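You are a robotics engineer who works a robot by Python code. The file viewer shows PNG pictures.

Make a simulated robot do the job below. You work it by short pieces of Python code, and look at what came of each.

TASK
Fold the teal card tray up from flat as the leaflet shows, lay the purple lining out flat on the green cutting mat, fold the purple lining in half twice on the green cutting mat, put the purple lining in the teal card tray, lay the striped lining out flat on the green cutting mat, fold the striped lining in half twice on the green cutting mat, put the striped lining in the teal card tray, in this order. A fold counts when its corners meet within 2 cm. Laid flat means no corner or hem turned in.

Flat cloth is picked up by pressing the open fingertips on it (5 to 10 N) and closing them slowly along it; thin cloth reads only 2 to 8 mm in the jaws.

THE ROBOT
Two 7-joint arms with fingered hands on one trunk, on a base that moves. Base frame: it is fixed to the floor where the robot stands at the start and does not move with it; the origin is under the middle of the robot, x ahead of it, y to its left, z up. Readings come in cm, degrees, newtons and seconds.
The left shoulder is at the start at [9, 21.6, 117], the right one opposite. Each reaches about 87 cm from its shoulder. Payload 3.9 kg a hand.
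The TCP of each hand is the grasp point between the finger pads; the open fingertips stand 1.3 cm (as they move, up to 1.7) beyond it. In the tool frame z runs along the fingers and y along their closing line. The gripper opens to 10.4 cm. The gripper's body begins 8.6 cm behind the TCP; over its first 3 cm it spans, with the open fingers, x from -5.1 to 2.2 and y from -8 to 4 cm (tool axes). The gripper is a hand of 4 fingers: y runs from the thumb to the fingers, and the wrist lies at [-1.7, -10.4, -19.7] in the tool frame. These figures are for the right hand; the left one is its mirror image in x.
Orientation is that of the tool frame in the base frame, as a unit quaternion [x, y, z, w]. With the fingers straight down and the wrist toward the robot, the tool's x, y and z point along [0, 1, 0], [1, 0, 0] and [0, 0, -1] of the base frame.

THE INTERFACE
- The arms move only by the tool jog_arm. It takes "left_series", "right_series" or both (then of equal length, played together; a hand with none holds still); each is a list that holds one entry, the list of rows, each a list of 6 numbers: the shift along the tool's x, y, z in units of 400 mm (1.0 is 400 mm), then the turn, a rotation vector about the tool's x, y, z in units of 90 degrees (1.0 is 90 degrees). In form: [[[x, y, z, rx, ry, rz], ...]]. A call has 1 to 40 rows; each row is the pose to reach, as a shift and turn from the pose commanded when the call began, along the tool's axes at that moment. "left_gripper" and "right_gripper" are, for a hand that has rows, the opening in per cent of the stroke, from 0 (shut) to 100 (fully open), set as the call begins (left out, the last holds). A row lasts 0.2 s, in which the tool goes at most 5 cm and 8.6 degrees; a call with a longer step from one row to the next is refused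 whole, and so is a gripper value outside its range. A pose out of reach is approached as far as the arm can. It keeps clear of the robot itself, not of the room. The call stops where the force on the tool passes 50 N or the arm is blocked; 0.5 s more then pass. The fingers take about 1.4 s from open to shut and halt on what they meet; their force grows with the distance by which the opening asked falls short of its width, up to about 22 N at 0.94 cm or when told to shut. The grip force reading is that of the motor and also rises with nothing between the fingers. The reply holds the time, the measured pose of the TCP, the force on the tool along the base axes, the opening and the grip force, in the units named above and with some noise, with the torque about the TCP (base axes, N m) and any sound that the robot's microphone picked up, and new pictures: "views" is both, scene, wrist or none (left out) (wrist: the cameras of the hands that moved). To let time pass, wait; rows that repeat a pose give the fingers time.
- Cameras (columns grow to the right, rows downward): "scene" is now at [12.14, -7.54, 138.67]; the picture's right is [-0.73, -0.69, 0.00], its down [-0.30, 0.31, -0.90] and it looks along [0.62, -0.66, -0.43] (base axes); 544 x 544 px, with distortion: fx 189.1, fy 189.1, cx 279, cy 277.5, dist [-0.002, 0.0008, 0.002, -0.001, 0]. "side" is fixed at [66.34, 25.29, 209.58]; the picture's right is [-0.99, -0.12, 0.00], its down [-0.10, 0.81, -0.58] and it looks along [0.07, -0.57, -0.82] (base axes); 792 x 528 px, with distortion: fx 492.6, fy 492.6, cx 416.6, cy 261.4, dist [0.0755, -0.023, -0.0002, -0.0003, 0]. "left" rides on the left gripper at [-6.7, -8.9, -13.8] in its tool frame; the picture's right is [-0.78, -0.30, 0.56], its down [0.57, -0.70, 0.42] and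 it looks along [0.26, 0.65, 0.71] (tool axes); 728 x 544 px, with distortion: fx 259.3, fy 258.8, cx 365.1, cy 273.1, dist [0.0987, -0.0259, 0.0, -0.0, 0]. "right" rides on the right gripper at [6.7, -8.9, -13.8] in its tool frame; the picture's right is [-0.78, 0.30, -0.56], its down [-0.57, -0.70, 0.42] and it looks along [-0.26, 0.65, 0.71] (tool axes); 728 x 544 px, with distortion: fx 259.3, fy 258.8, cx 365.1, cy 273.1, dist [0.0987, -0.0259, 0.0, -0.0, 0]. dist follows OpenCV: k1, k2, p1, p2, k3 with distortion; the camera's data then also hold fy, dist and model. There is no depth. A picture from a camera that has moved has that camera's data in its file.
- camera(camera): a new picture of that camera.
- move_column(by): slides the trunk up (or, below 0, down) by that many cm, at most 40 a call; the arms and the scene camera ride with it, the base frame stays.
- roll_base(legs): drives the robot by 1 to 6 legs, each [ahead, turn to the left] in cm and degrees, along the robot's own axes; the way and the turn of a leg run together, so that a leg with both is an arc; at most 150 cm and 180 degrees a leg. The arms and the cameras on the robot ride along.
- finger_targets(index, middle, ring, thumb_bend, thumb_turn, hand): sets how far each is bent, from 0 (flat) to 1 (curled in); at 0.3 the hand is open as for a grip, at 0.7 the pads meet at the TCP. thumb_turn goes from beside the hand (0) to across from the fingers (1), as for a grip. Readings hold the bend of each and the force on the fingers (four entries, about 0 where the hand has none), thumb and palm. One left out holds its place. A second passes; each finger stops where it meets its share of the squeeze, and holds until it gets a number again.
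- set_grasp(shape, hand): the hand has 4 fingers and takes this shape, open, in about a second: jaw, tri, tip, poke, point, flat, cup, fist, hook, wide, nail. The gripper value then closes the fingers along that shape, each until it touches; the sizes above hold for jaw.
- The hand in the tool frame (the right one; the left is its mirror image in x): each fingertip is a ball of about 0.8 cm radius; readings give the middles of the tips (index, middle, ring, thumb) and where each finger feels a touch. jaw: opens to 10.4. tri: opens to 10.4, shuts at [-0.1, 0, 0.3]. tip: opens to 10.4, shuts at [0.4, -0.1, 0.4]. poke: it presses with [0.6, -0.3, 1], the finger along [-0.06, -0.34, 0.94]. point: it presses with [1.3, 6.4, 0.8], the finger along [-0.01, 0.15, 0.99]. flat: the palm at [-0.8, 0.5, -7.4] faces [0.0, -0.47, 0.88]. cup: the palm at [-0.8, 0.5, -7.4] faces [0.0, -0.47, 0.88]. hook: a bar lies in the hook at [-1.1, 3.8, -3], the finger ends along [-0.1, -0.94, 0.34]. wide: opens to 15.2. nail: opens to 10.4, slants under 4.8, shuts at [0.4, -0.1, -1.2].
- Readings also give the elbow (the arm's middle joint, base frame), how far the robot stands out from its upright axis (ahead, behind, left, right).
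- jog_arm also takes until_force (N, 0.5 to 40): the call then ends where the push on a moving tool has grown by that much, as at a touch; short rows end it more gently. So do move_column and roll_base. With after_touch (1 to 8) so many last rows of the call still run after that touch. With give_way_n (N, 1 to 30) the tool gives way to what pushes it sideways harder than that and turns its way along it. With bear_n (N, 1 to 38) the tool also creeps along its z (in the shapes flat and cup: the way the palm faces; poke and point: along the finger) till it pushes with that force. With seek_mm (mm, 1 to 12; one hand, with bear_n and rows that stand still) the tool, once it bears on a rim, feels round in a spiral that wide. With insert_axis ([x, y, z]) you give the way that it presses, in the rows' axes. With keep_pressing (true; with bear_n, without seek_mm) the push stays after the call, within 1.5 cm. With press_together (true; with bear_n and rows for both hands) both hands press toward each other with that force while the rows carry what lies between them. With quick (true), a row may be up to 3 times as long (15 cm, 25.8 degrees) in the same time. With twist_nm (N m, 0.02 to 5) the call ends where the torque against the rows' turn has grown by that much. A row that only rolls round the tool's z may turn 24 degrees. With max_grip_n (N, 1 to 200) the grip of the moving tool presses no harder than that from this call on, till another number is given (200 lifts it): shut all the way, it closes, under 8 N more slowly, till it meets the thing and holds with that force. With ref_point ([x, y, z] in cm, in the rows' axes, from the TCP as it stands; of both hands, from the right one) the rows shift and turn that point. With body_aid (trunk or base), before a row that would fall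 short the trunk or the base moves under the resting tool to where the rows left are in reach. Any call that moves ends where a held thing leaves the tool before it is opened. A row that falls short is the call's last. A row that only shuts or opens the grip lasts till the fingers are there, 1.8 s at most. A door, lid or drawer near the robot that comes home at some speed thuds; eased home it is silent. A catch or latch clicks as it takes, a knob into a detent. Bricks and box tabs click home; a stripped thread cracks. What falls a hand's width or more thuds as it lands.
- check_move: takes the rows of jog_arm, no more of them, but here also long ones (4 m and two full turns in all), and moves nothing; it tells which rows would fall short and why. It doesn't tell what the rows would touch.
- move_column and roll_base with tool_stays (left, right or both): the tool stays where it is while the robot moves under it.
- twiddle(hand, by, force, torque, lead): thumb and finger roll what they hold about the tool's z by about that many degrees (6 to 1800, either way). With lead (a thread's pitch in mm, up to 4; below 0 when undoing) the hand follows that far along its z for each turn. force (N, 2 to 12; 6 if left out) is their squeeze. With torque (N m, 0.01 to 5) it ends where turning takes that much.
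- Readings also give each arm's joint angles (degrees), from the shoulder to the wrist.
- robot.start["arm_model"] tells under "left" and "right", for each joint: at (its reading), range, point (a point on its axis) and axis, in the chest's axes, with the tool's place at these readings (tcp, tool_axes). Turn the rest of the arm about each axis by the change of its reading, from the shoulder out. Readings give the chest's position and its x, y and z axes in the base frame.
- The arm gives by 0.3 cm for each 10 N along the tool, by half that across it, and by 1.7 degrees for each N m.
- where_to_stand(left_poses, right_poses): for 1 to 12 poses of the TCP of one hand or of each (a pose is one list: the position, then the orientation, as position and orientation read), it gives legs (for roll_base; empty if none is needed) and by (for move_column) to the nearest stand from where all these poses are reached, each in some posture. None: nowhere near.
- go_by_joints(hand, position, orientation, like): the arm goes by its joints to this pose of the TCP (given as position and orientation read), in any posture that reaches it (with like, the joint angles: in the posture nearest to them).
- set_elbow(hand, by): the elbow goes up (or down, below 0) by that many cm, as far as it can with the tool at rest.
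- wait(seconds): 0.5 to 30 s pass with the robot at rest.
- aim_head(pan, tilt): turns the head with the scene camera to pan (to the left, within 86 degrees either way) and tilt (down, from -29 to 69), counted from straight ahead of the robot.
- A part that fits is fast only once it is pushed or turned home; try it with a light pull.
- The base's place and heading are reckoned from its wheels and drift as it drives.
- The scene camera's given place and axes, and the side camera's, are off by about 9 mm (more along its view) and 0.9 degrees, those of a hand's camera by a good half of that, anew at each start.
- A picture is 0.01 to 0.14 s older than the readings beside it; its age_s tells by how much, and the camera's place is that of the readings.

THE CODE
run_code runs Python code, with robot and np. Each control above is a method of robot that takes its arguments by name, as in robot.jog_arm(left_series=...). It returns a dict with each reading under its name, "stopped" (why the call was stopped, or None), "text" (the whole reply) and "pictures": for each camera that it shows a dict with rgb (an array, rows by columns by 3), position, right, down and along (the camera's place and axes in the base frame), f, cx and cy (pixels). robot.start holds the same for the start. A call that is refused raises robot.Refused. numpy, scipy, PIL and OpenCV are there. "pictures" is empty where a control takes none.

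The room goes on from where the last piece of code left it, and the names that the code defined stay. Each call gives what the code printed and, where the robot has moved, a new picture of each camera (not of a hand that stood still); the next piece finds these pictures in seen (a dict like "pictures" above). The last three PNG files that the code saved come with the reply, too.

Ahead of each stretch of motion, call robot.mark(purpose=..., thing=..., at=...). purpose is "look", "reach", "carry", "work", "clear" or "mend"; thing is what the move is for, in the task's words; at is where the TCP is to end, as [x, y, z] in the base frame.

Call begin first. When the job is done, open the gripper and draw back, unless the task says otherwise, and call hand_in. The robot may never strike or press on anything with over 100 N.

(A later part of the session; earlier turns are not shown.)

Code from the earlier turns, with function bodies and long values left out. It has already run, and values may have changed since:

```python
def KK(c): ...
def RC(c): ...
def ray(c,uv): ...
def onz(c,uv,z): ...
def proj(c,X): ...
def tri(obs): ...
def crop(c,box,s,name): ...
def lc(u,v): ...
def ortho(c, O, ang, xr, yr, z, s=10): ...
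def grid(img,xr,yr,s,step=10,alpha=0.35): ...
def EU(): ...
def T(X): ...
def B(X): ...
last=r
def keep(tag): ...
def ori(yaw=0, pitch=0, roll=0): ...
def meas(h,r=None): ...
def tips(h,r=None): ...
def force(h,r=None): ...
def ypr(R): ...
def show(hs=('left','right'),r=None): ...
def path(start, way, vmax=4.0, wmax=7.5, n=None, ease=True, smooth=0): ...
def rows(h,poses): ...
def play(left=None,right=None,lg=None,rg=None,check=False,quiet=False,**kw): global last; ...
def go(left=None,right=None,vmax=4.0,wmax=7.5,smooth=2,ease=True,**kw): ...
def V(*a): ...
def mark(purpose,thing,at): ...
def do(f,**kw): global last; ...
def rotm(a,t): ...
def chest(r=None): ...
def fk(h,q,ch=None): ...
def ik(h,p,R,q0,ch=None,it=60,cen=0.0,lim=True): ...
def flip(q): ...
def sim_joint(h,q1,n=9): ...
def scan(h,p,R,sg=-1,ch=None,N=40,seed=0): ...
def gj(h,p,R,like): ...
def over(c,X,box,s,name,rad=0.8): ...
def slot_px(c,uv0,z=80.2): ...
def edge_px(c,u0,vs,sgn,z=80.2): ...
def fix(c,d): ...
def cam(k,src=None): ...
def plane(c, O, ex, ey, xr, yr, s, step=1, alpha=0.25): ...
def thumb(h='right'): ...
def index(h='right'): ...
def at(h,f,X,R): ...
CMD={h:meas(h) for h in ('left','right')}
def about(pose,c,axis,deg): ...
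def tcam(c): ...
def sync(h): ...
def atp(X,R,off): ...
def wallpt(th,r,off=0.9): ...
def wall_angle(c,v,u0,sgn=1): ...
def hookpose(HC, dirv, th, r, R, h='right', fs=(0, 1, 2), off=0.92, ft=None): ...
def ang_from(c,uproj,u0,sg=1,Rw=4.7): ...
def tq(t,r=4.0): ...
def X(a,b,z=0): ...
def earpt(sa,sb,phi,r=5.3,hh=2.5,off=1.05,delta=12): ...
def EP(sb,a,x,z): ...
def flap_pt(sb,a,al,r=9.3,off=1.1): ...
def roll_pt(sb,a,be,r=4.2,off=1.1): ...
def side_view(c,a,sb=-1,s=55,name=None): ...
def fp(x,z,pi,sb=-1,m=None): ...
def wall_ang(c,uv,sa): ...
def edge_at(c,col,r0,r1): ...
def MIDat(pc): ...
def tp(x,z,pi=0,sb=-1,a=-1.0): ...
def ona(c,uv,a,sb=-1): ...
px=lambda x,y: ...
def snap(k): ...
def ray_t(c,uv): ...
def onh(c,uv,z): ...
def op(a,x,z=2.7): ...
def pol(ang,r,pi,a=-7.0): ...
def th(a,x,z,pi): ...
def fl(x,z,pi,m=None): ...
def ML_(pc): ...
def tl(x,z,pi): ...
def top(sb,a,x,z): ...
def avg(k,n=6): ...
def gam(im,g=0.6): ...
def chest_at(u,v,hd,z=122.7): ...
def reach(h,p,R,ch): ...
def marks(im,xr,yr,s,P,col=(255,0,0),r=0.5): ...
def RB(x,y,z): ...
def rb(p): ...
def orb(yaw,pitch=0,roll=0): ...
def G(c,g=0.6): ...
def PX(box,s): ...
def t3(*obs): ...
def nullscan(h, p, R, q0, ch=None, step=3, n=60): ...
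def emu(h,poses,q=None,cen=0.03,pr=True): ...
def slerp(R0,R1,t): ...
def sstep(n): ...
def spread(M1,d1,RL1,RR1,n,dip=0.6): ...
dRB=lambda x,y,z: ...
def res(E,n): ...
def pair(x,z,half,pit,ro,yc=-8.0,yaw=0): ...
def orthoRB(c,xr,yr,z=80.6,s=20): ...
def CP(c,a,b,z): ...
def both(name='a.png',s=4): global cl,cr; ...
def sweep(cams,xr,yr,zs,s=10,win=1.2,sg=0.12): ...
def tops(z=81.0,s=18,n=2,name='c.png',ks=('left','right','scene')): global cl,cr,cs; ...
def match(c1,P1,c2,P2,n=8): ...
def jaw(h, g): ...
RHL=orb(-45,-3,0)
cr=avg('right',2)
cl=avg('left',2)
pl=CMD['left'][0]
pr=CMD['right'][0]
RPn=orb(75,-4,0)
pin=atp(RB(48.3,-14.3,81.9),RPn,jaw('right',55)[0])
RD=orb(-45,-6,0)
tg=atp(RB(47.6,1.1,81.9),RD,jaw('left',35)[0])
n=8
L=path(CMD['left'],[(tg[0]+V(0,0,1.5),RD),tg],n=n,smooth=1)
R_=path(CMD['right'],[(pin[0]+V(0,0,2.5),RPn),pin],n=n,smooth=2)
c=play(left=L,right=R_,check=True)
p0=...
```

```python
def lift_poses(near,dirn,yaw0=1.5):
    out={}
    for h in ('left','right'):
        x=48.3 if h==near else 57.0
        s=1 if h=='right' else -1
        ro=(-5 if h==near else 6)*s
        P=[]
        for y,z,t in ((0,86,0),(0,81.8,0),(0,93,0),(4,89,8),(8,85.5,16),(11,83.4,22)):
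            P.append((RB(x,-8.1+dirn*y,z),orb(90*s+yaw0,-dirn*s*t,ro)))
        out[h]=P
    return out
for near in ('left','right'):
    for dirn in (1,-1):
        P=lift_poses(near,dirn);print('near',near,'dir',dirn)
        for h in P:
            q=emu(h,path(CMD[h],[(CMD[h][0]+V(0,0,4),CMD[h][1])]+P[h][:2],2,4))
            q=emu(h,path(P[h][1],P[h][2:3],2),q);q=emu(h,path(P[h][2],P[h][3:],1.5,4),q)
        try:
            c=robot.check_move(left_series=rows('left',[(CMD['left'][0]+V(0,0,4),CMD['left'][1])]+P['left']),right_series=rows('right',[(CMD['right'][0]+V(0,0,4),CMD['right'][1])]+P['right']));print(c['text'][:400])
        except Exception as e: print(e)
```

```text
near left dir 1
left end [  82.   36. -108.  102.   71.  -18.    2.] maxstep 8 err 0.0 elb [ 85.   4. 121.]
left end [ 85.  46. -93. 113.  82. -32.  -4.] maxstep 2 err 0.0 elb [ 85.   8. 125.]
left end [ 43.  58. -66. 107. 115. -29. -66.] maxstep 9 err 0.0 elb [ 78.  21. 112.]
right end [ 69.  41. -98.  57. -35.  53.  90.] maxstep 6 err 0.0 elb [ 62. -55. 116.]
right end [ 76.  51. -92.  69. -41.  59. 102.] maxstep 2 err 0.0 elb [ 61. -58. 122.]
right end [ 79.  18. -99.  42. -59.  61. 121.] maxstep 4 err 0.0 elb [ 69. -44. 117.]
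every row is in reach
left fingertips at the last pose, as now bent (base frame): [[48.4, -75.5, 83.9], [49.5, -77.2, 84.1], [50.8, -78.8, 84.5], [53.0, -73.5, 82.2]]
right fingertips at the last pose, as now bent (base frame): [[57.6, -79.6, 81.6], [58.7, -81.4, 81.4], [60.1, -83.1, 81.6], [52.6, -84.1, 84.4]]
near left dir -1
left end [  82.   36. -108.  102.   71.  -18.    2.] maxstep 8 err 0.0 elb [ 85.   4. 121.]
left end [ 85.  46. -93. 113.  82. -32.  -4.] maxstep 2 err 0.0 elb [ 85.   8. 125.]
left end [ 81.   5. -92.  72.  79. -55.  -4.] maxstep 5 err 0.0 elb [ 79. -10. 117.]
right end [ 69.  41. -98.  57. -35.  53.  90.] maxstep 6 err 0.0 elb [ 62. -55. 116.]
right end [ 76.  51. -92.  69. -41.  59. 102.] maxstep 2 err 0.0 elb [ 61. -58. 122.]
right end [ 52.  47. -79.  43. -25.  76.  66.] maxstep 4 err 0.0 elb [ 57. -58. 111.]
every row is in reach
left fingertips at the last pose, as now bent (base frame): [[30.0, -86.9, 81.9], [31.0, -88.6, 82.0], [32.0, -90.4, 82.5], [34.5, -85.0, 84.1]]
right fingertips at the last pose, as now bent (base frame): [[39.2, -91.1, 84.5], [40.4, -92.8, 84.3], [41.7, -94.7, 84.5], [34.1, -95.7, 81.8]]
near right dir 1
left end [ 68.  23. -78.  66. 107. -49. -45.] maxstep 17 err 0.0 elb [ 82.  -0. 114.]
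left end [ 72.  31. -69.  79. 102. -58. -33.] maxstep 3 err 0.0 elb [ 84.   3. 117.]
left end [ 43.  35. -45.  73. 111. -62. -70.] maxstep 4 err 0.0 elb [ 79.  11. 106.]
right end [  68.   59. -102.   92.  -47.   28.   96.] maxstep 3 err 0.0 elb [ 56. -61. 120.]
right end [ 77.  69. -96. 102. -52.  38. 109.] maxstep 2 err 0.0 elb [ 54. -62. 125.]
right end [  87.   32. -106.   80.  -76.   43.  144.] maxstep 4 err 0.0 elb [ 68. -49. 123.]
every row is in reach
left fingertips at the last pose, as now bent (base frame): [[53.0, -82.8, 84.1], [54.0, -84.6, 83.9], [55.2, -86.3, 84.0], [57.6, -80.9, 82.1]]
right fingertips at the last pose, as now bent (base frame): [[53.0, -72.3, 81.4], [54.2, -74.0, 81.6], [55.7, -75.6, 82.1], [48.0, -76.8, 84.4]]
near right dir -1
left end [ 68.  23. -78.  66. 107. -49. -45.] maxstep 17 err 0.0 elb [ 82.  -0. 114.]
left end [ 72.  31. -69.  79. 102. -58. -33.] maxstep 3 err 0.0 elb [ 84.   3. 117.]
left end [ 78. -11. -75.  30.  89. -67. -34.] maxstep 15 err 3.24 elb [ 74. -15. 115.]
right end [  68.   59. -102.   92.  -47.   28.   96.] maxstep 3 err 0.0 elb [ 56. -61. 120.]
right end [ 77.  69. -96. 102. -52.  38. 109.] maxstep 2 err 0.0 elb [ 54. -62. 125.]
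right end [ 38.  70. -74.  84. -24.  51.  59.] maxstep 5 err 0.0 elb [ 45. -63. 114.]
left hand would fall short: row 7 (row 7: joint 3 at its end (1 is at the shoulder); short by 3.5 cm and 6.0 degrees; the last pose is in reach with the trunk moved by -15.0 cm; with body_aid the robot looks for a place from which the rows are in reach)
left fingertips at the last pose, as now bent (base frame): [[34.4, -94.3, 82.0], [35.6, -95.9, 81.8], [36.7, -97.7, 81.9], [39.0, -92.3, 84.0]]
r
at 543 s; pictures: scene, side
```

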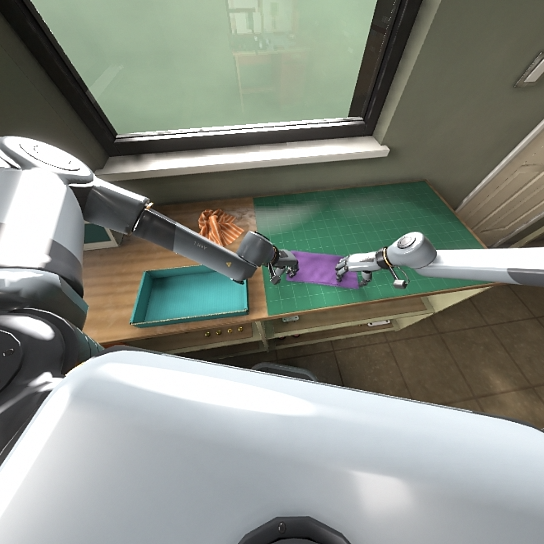

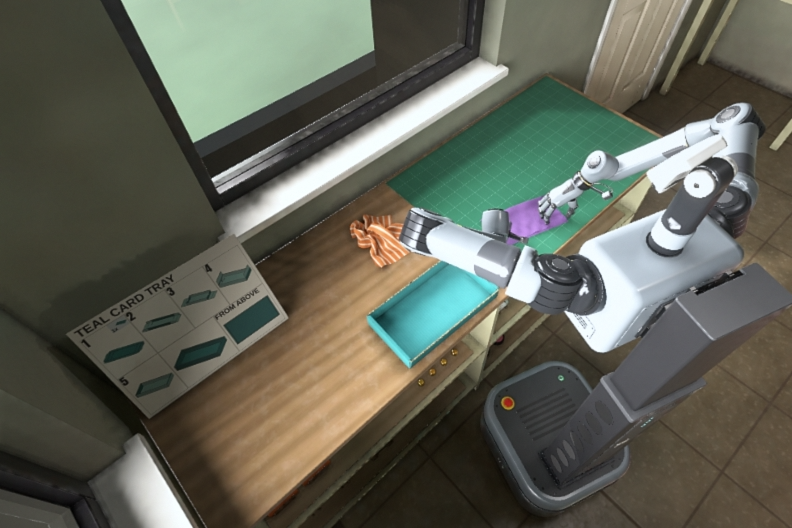

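```python
CMD['left']=(meas('left')[0],CMD['left'][1]);CMD['right']=(meas('right')[0],CMD['right'][1])
pl=CMD['left'][0];pr=CMD['right'][0]
RL2=orb(-88.5,0.2,4);RR2=orb(91.5,0.2,5)
mark('reach','purple lining',RB(56.8,-8.2,85))
play(left=[(pl+V(0,0,0.6),CMD['left'][1]),(pl+V(0,0,1.7),CMD['left'][1])],right=[(pr+V(0,0,0.6),CMD['right'][1]),(pr+V(0,0,1.7),CMD['right'][1])],quiet=True)
n=13
L=path(CMD['left'],[(pl+dRB(0,0,4),orb(-52,-4,0)),(RB(47.6,-1,86.5),orb(-78,0,3)),(RB(48.1,-8.2,85.3),RL2)],n=n,smooth=2)
R_=path(CMD['right'],[(pr+dRB(2,0,4),orb(77,-3,0)),(RB(56.5,-15,86.5),orb(88,0,4)),(RB(56.9,-8.2,85.3),RR2)],n=n,smooth=2)
for i in range(n): print(rb(L[i][0]).round(1),rb(R_[i][0]).round(1))
c=play(left=L,right=R_,check=True)
if 'every row' in c['text']:
    play(left=L,right=R_,lg=58,rg=58)
    print(rb(tips('left')),rb(tips('right')))
    tops(z=80.7,n=2)
```

```text
[46.2  5.5 84.3] [ 48.8 -18.   84.1]
[46.3  5.3 85.1] [ 49.5 -18.   84.9]
[46.4  4.8 85.7] [ 50.5 -17.7  85.5]
[46.5  4.  86. ] [ 51.8 -17.3  86. ]
[46.7  3.  86.2] [ 53.1 -16.7  86.1]
[47.   2.  86.3] [ 54.4 -16.   86.3]
[47.2  0.9 86.3] [ 55.5 -15.2  86.3]
[47.4 -0.2 86.4] [ 56.3 -14.1  86.3]
[47.6 -1.7 86.3] [ 56.6 -12.8  86.1]
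[47.8 -3.5 86.1] [ 56.7 -11.3  85.9]
[47.9 -5.5 85.8] [ 56.8 -10.   85.6]
[48.  -7.  85.5] [56.9 -9.  85.4]
[48.1 -8.2 85.3] [56.9 -8.2 85.3]
every row is in reach
left fingertips at the last pose, as now bent (base frame): [[38.8, -81.2, 84.7], [39.9, -82.8, 84.8], [41.0, -84.6, 85.3], [43.7, -79.0, 84.9]]
right fingertips at the last pose, as now bent (base frame): [[48.5, -85.2, 84.7], [49.7, -86.9, 84.5], [50.9, -88.7, 84.8], [42.9, -90.1, 84.8]]
t 547.0 stopped None ["left joints allow a turn about the tool's z of: [80.0, -170.0]", "right joints allow a turn about the tool's z of: [60.0, -50.0]", 'stops so far: 2, the hardest at 71 N']
  left p [ 83.56 -35.05  85.14] ypr [-107.1    0.1    3.7] F [1.  1.  0.7] open 6.0 grip 0.0 ff [0.0, 0.1, 0.0, 0.0, 0.0, 0.0] elb [ 84.  -0. 129.] q [ 101   32 -129  101   38    4   50]
  right p [ 91.9  -37.78  85.06] ypr [73.5 -0.4  5. ] F [-0.3  0.2  0.1] open 6.12 grip 0.1 ff [0.0, 0.0, 0.0, 0.0, 0.0, 0.0] elb [ 63. -56. 122.] q [  80   45 -114   67  -20   48   86]
[[ 47.25 -12.05  84.63]
 [ 49.23 -12.03  84.84]
 [ 51.5  -11.94  85.23]
 [ 48.02  -4.37  84.9 ]] [[ 55.64  -4.48  84.63]
 [ 57.79  -4.39  84.51]
 [ 60.08  -4.36  84.76]
 [ 56.97 -12.2   84.72]]
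at 547 s; pictures: scene, right, left, side, c.png
```

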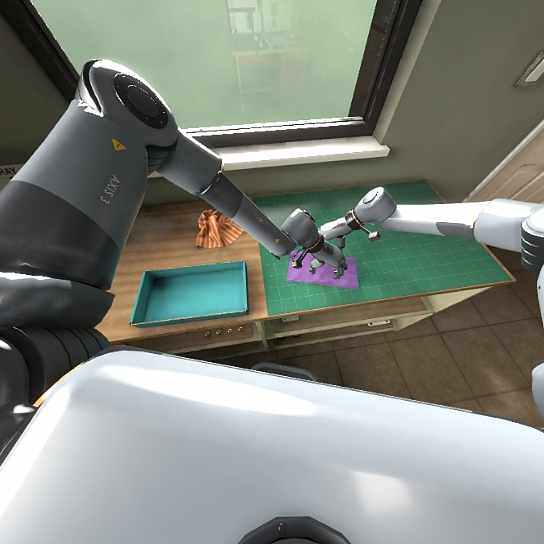

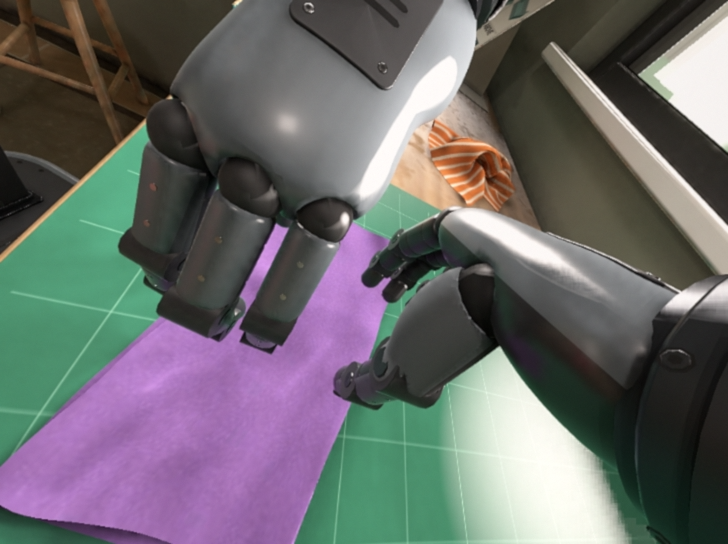

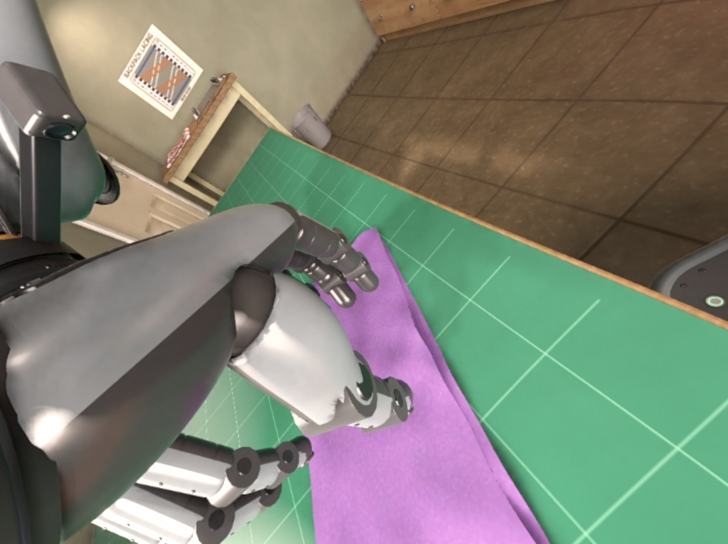

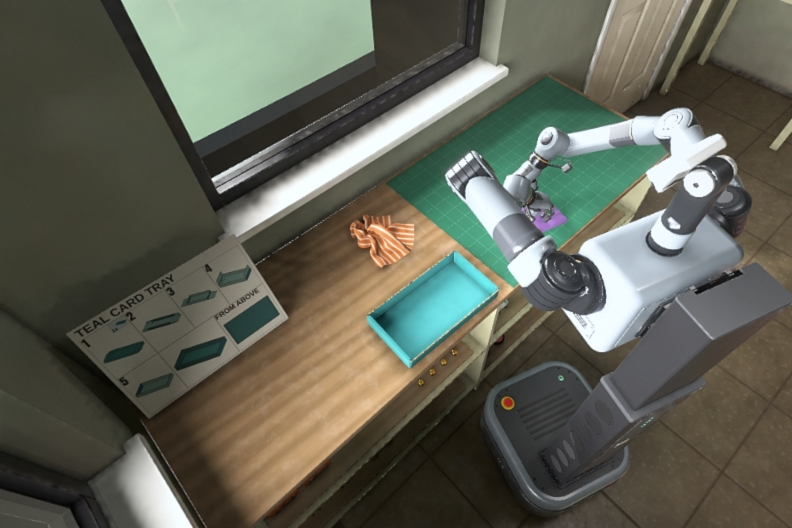

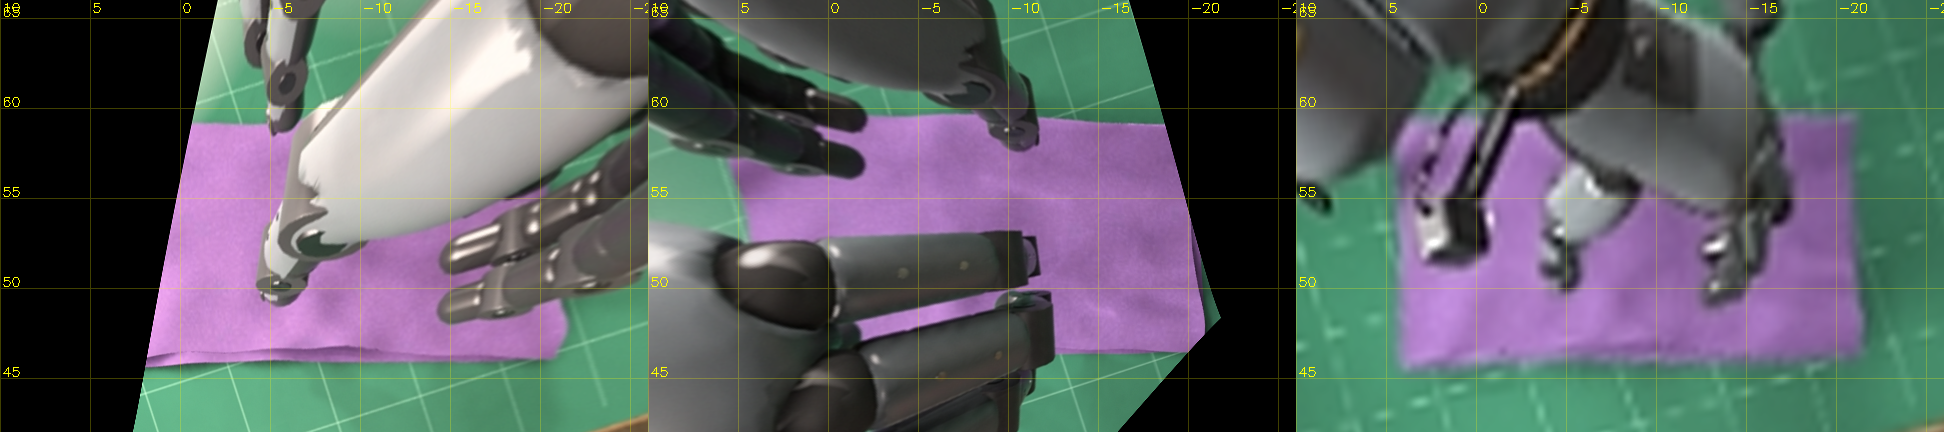

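```python
RL2=orb(-88.7,0.6,2.5);RR2=orb(91.3,0.9,4)
gl=RB(48.3,-8.3,82.1);gr=RB(56.7,-8.2,82.15)
go(left=[(gl,RL2)],right=[(gr,RR2)],vmax=0.8)
play(left=[CMD['left']]*5,right=[CMD['right']]*5,bear_n=6)
print(rb(tips('left')),rb(tips('right')))
play(left=[CMD['left']]*12,right=[CMD['right']]*12,bear_n=6,lg=0,rg=0,max_grip_n=7.5)
print(last['left_fingertips'],last['right_fingertips'])
both();tops(z=80.7,n=1)
```

```text
t 548.8 stopped None ["left joints allow a turn about the tool's z of: [80.0, -170.0]", "right joints allow a turn about the tool's z of: [80.0, -50.0]", 'stops so far: 2, the hardest at 71 N']
  left p [ 83.64 -35.12  81.97] ypr [-106.8    0.2    2.6] F [-1.1 -1.   0.5] open 6.0 grip 0.1 ff [0.0, 0.0, 0.0, 0.0, 0.0, 0.0] elb [ 84.  -1. 127.] q [  96   29 -129   96   38    5   49]
  right p [ 91.8  -37.8   81.91] ypr [73.7  0.7  3.6] F [-0.1  0.1  0.6] open 6.12 grip 0.0 ff [0.0, 0.0, 0.1, 0.0, 0.0, 0.0] elb [ 63. -56. 119.] q [  76   44 -113   65  -20   46   82]
t 550.3 stopped None ["left joints allow a turn about the tool's z of: [80.0, -180.0]", "right joints allow a turn about the tool's z of: [80.0, -50.0]", 'stops so far: 2, the hardest at 71 N']
  left p [ 83.64 -35.02  81.74] ypr [-106.9    0.5    2.7] F [0.9 0.3 6.4] open 6.0 grip 0.0 ff [0.0, 0.0, 0.1, 0.0, 0.0, 0.0] elb [ 84.  -1. 126.] q [  95   29 -129   96   38    5   49]
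  right p [ 91.74 -37.66  81.71] ypr [73.6  0.9  3.5] F [ 0.2 -0.5  5.5] open 6.12 grip 0.0 ff [0.1, 0.0, 0.1, 0.0, 0.1, 0.0] elb [ 63. -55. 119.] q [  76   44 -112   64  -20   45   82]
[[ 47.26 -11.96  81.3 ]
 [ 49.3  -11.98  81.45]
 [ 51.57 -11.88  81.8 ]
 [ 48.08  -4.32  81.48]] [[ 55.46  -4.41  81.33]
 [ 57.67  -4.37  81.26]
 [ 59.89  -4.3   81.59]
 [ 56.8  -12.13  81.29]]
t 553.2 stopped None ["left joints allow a turn about the tool's z of: [80.0, -180.0]", "right joints allow a turn about the tool's z of: [80.0, -50.0]", 'stops so far: 2, the hardest at 71 N']
  left p [ 83.67 -35.04  81.67] ypr [-106.9    0.5    2.6] F [ 0.8 -2.3  5.1] open 0.02 grip 0.9 ff [0.1, 0.1, 0.0, 0.0, 0.1, 0.0] elb [ 84.  -1. 126.] q [  96   29 -129   96   38    5   49]
  right p [ 91.7  -37.51  81.76] ypr [73.4  0.4  3.8] F [-0.9  1.9  7.4] open 0.5 grip 5.8 ff [0.1, 0.0, 0.0, 0.0, 0.1, 0.0] elb [ 63. -55. 119.] q [  76   43 -113   64  -20   45   82]
[[-0.69, 0.66, 0.44], [1.1, 0.38, 0.53], [2.95, 0.22, 0.1], [0.09, -1.48, 0.28]] [[0.67, 0.23, 0.41], [-1.09, 0.17, 0.3], [-2.92, 0.03, 0.16], [0.06, -2.27, 0.28]]
at 554 s; pictures: scene, right, left, side, a.png, c.png
```

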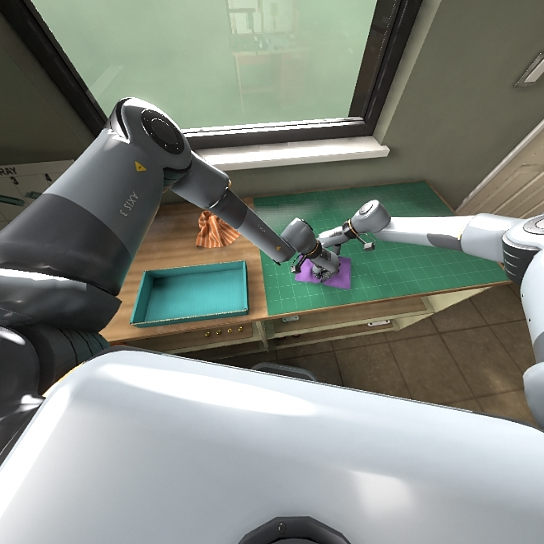

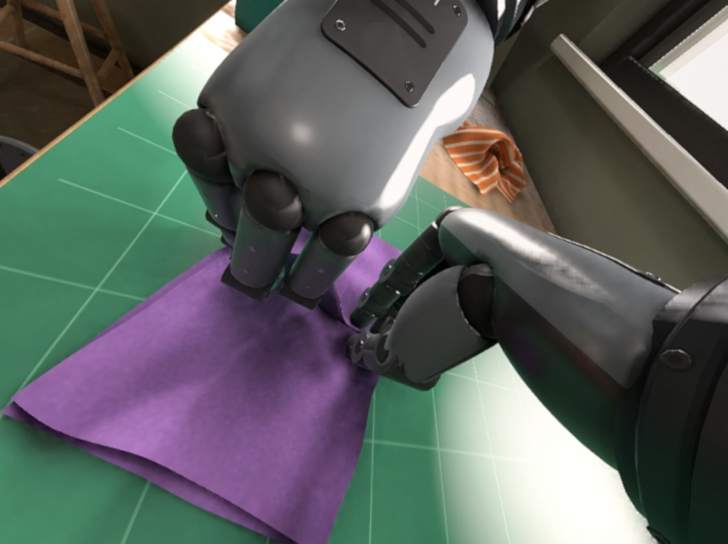

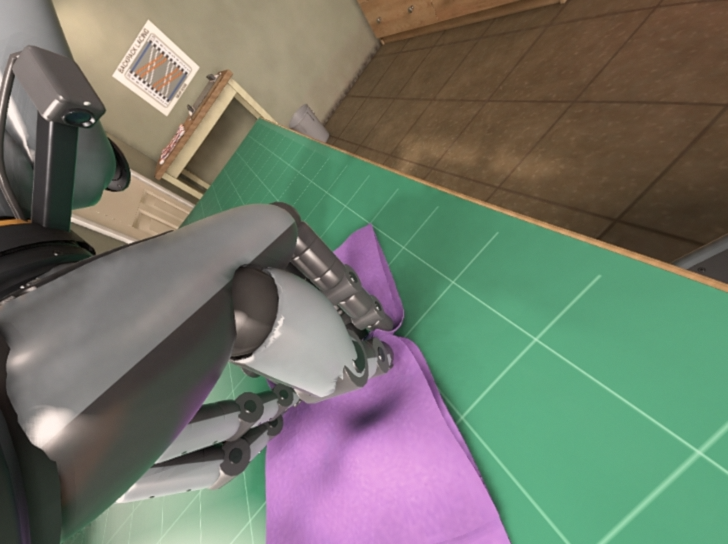

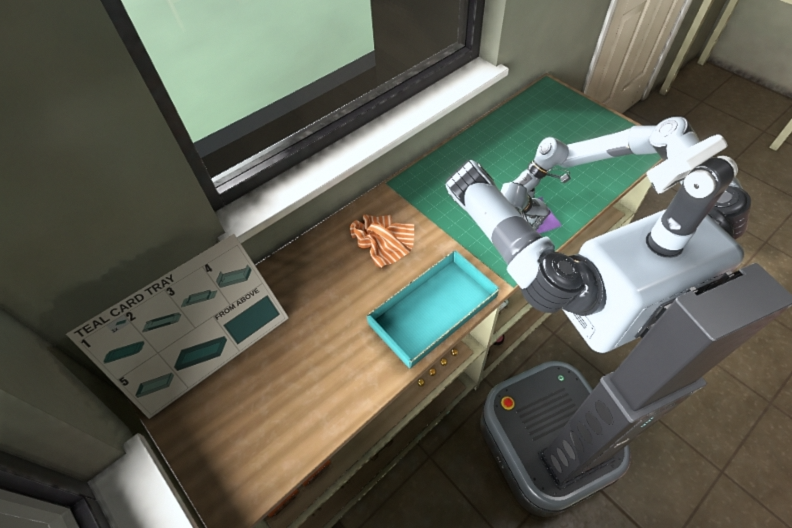

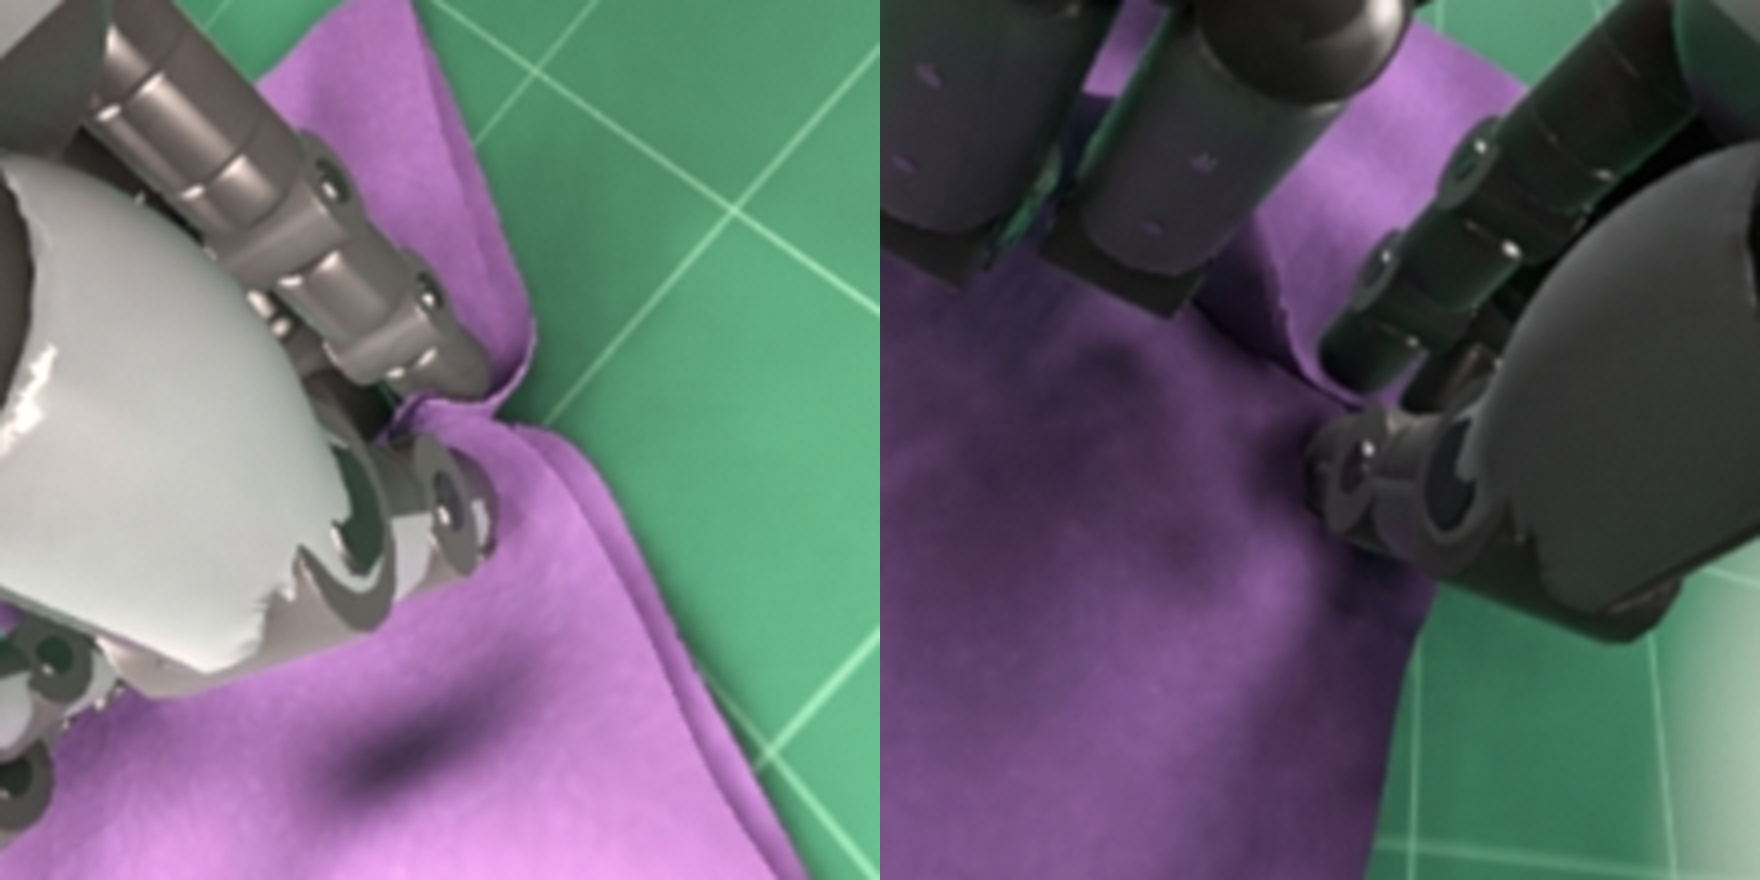

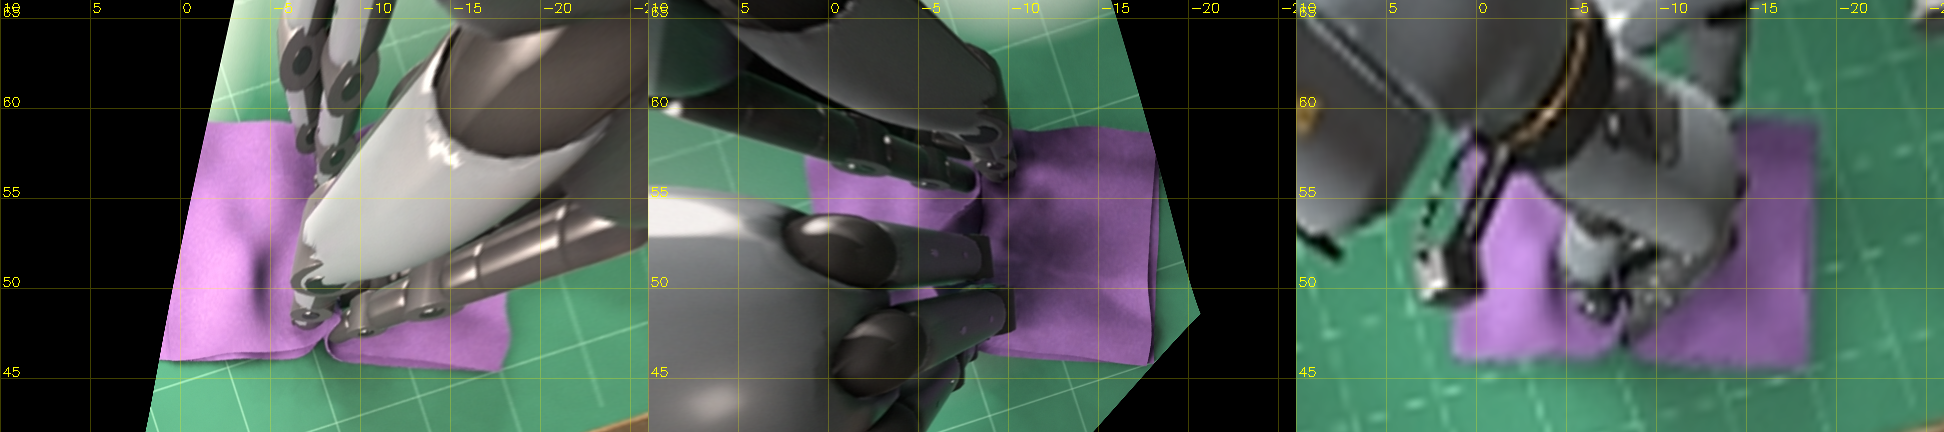

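```python
play(left=[CMD['left']]*4,right=[CMD['right']]*4,bear_n=4,max_grip_n=14)
print(last['left_fingertips'],last['right_fingertips'])
pl=meas('left')[0];pr=meas('right')[0]
mark('work','purple lining',pr+V(0,0,11))
go(left=[(pl+V(0,0,11.5),RL2)],right=[(pr+V(0,0,11.5),RR2)],vmax=1.3)
print(last['left_fingertips'],last['right_fingertips'])
cs=snap('scene');crop(cs,(260,190,400,310),7,'b.png');both()
```

```text
t 554.8 stopped None ["left joints allow a turn about the tool's z of: [80.0, -180.0]", "right joints allow a turn about the tool's z of: [80.0, -50.0]", 'stops so far: 2, the hardest at 71 N']
  left p [ 83.72 -35.06  81.67] ypr [-106.9    0.5    2.6] F [ 0.5 -0.8  3. ] open 0.02 grip 13.7 ff [0.1, 0.1, 0.0, 0.0, 0.0, 0.0] elb [ 84.  -1. 126.] q [  96   29 -129   96   38    5   49]
  right p [ 91.69 -37.64  81.83] ypr [73.4  0.4  3.8] F [-0.2  2.3  5.7] open 0.02 grip 13.9 ff [0.1, 0.0, 0.0, 0.1, 0.0, 0.1] elb [ 63. -56. 119.] q [  76   43 -113   64  -20   45   83]
[[-0.71, 0.16, 0.47], [1.1, 0.33, 0.47], [2.98, 0.15, 0.11], [0.12, -1.46, 0.39]] [[0.72, 0.02, 0.28], [-1.07, -0.11, 0.35], [-2.88, 0.03, -0.01], [-0.1, -1.55, 0.33]]
t 557.3 stopped None ["left joints allow a turn about the tool's z of: [80.0, -160.0]", "right joints allow a turn about the tool's z of: [60.0, -160.0]", 'stops so far: 2, the hardest at 71 N']
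  left p [ 83.7  -35.09  93.08] ypr [-106.9    0.5    2.4] F [ 1.  -1.  -0.2] open 0.02 grip 14.0 ff [0.0, 0.1, 0.1, 0.0, 0.0, 0.1] elb [ 81.  -1. 137.] q [ 117   33 -135  106   41   12   58]
  right p [ 91.72 -37.72  93.13] ypr [73.3  0.8  4. ] F [-1.6  1.3  0.5] open 0.02 grip 14.1 ff [0.0, 0.0, 0.0, 0.0, 0.1, 0.0] elb [ 61. -58. 127.] q [  88   53 -112   76  -23   50   92]
[[-0.71, 0.16, 0.47], [1.15, 0.33, 0.58], [2.92, 0.13, 0.12], [0.12, -1.46, 0.39]] [[0.72, 0.02, 0.28], [-1.07, -0.11, 0.35], [-2.88, 0.03, -0.01], [0.02, -1.55, 0.37]]
at 559 s; pictures: scene, right, left, side, b.png, a.png
```

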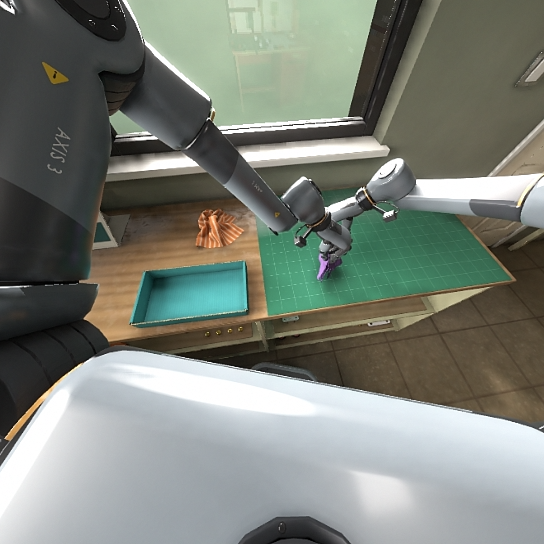

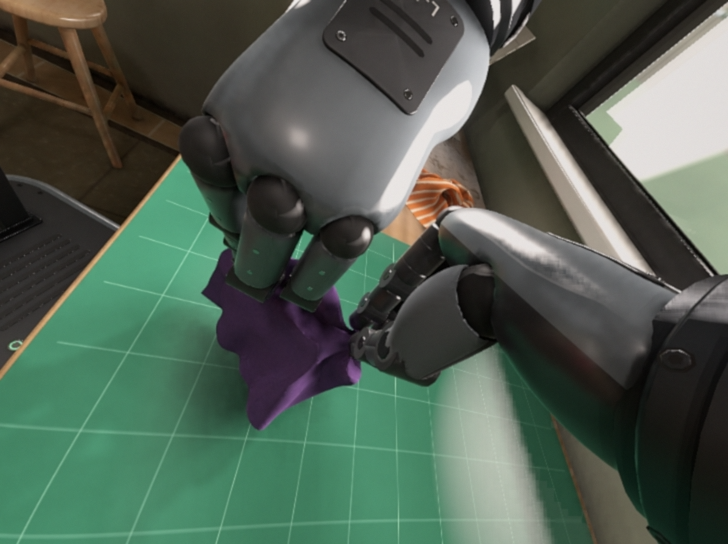

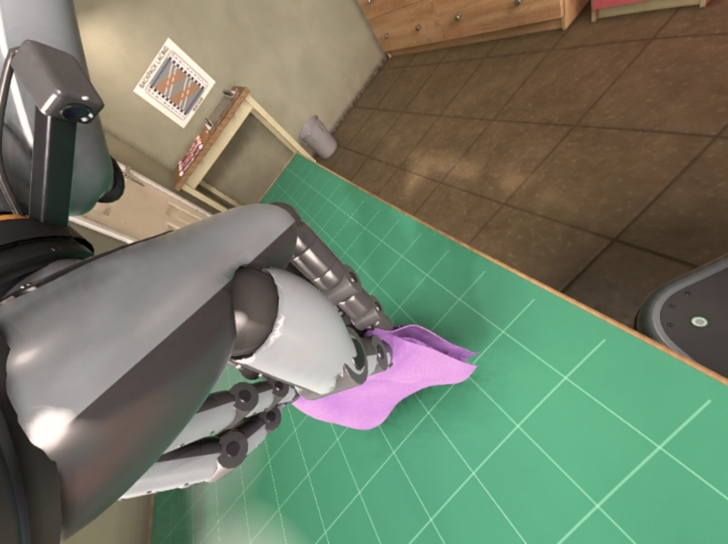

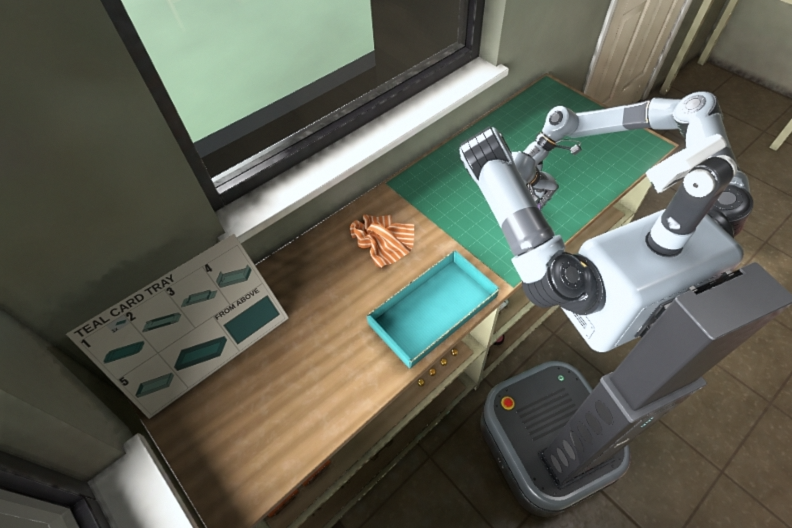

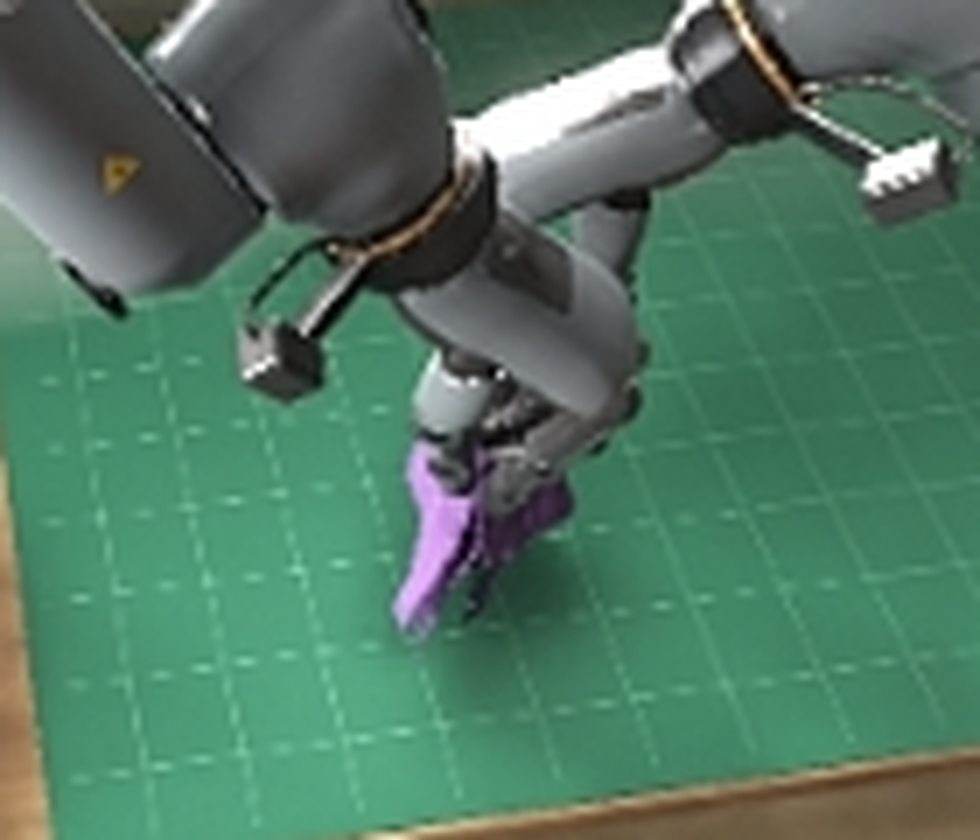

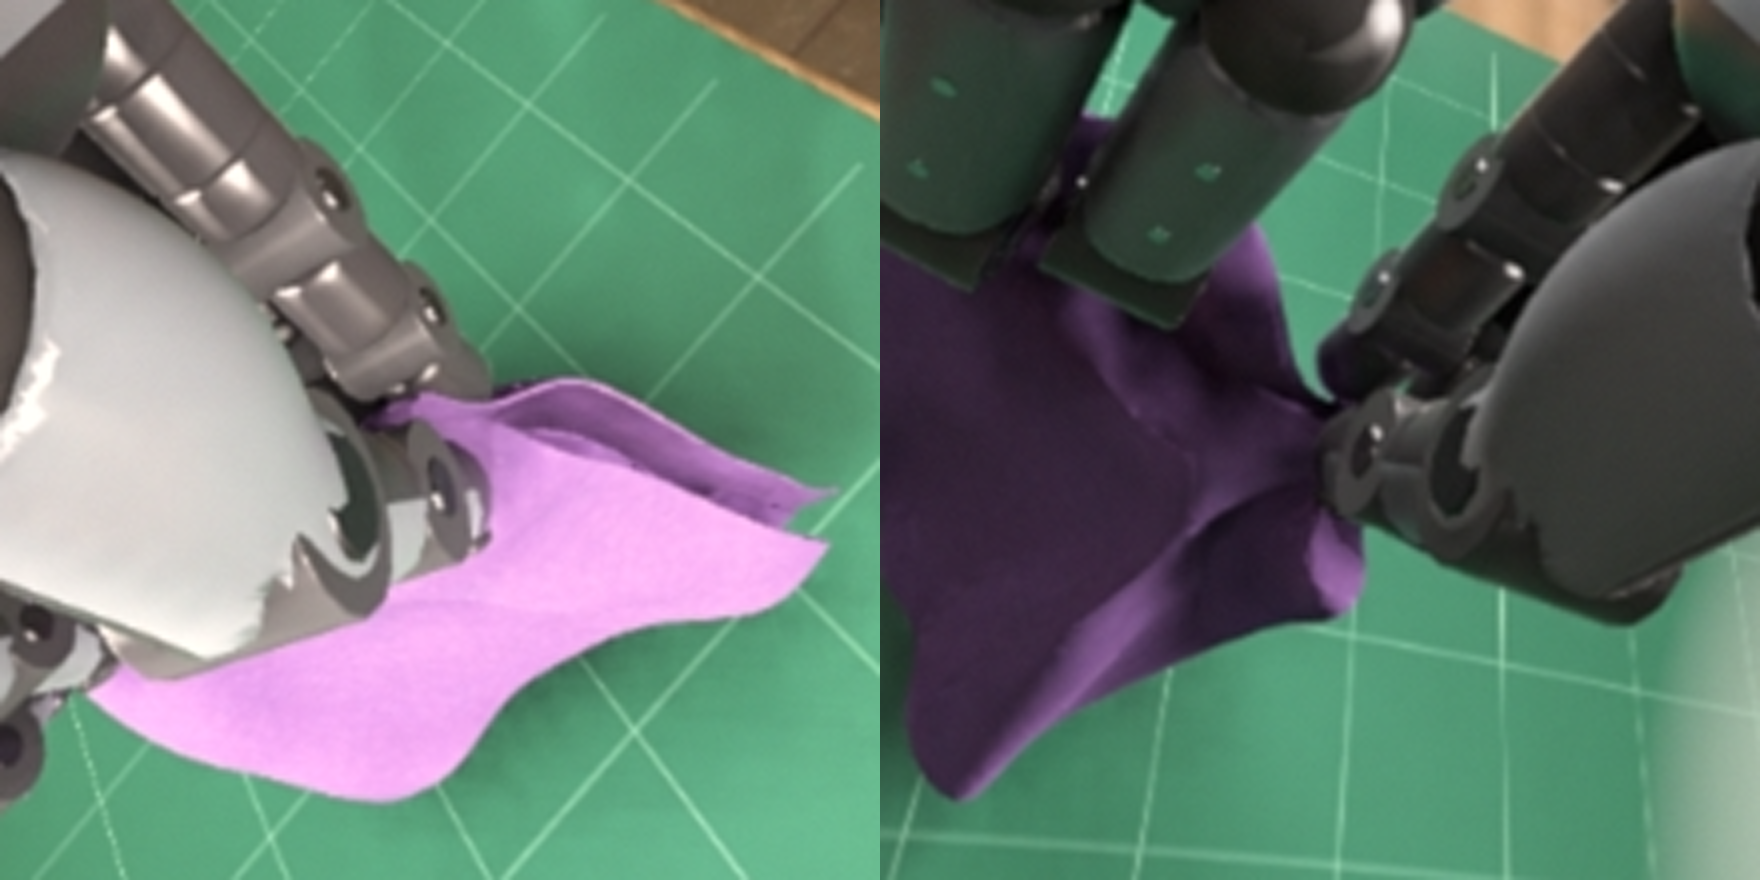

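```python
cl=avg('left',2);cr=avg('right',2);cs=avg('scene',3)
crop(G(cr,0.55),(180,220,400,450),4.5,'a.png');crop(G(cs,0.6),(305,240,355,290),20,'b.png');crop(G(cl,0.9),(280,300,500,450),5,'c.png')
for k,c in (('l',cl),('r',cr),('s',cs)): print(k,rb(T(c['position'])))
```

```text
l [ 41.52  -0.57 105.69]
r [ 51.24 -17.59 107.1 ]
s [ 12.28   1.29 140.25]
at 566 s; pictures: a.png, b.png, c.png
```

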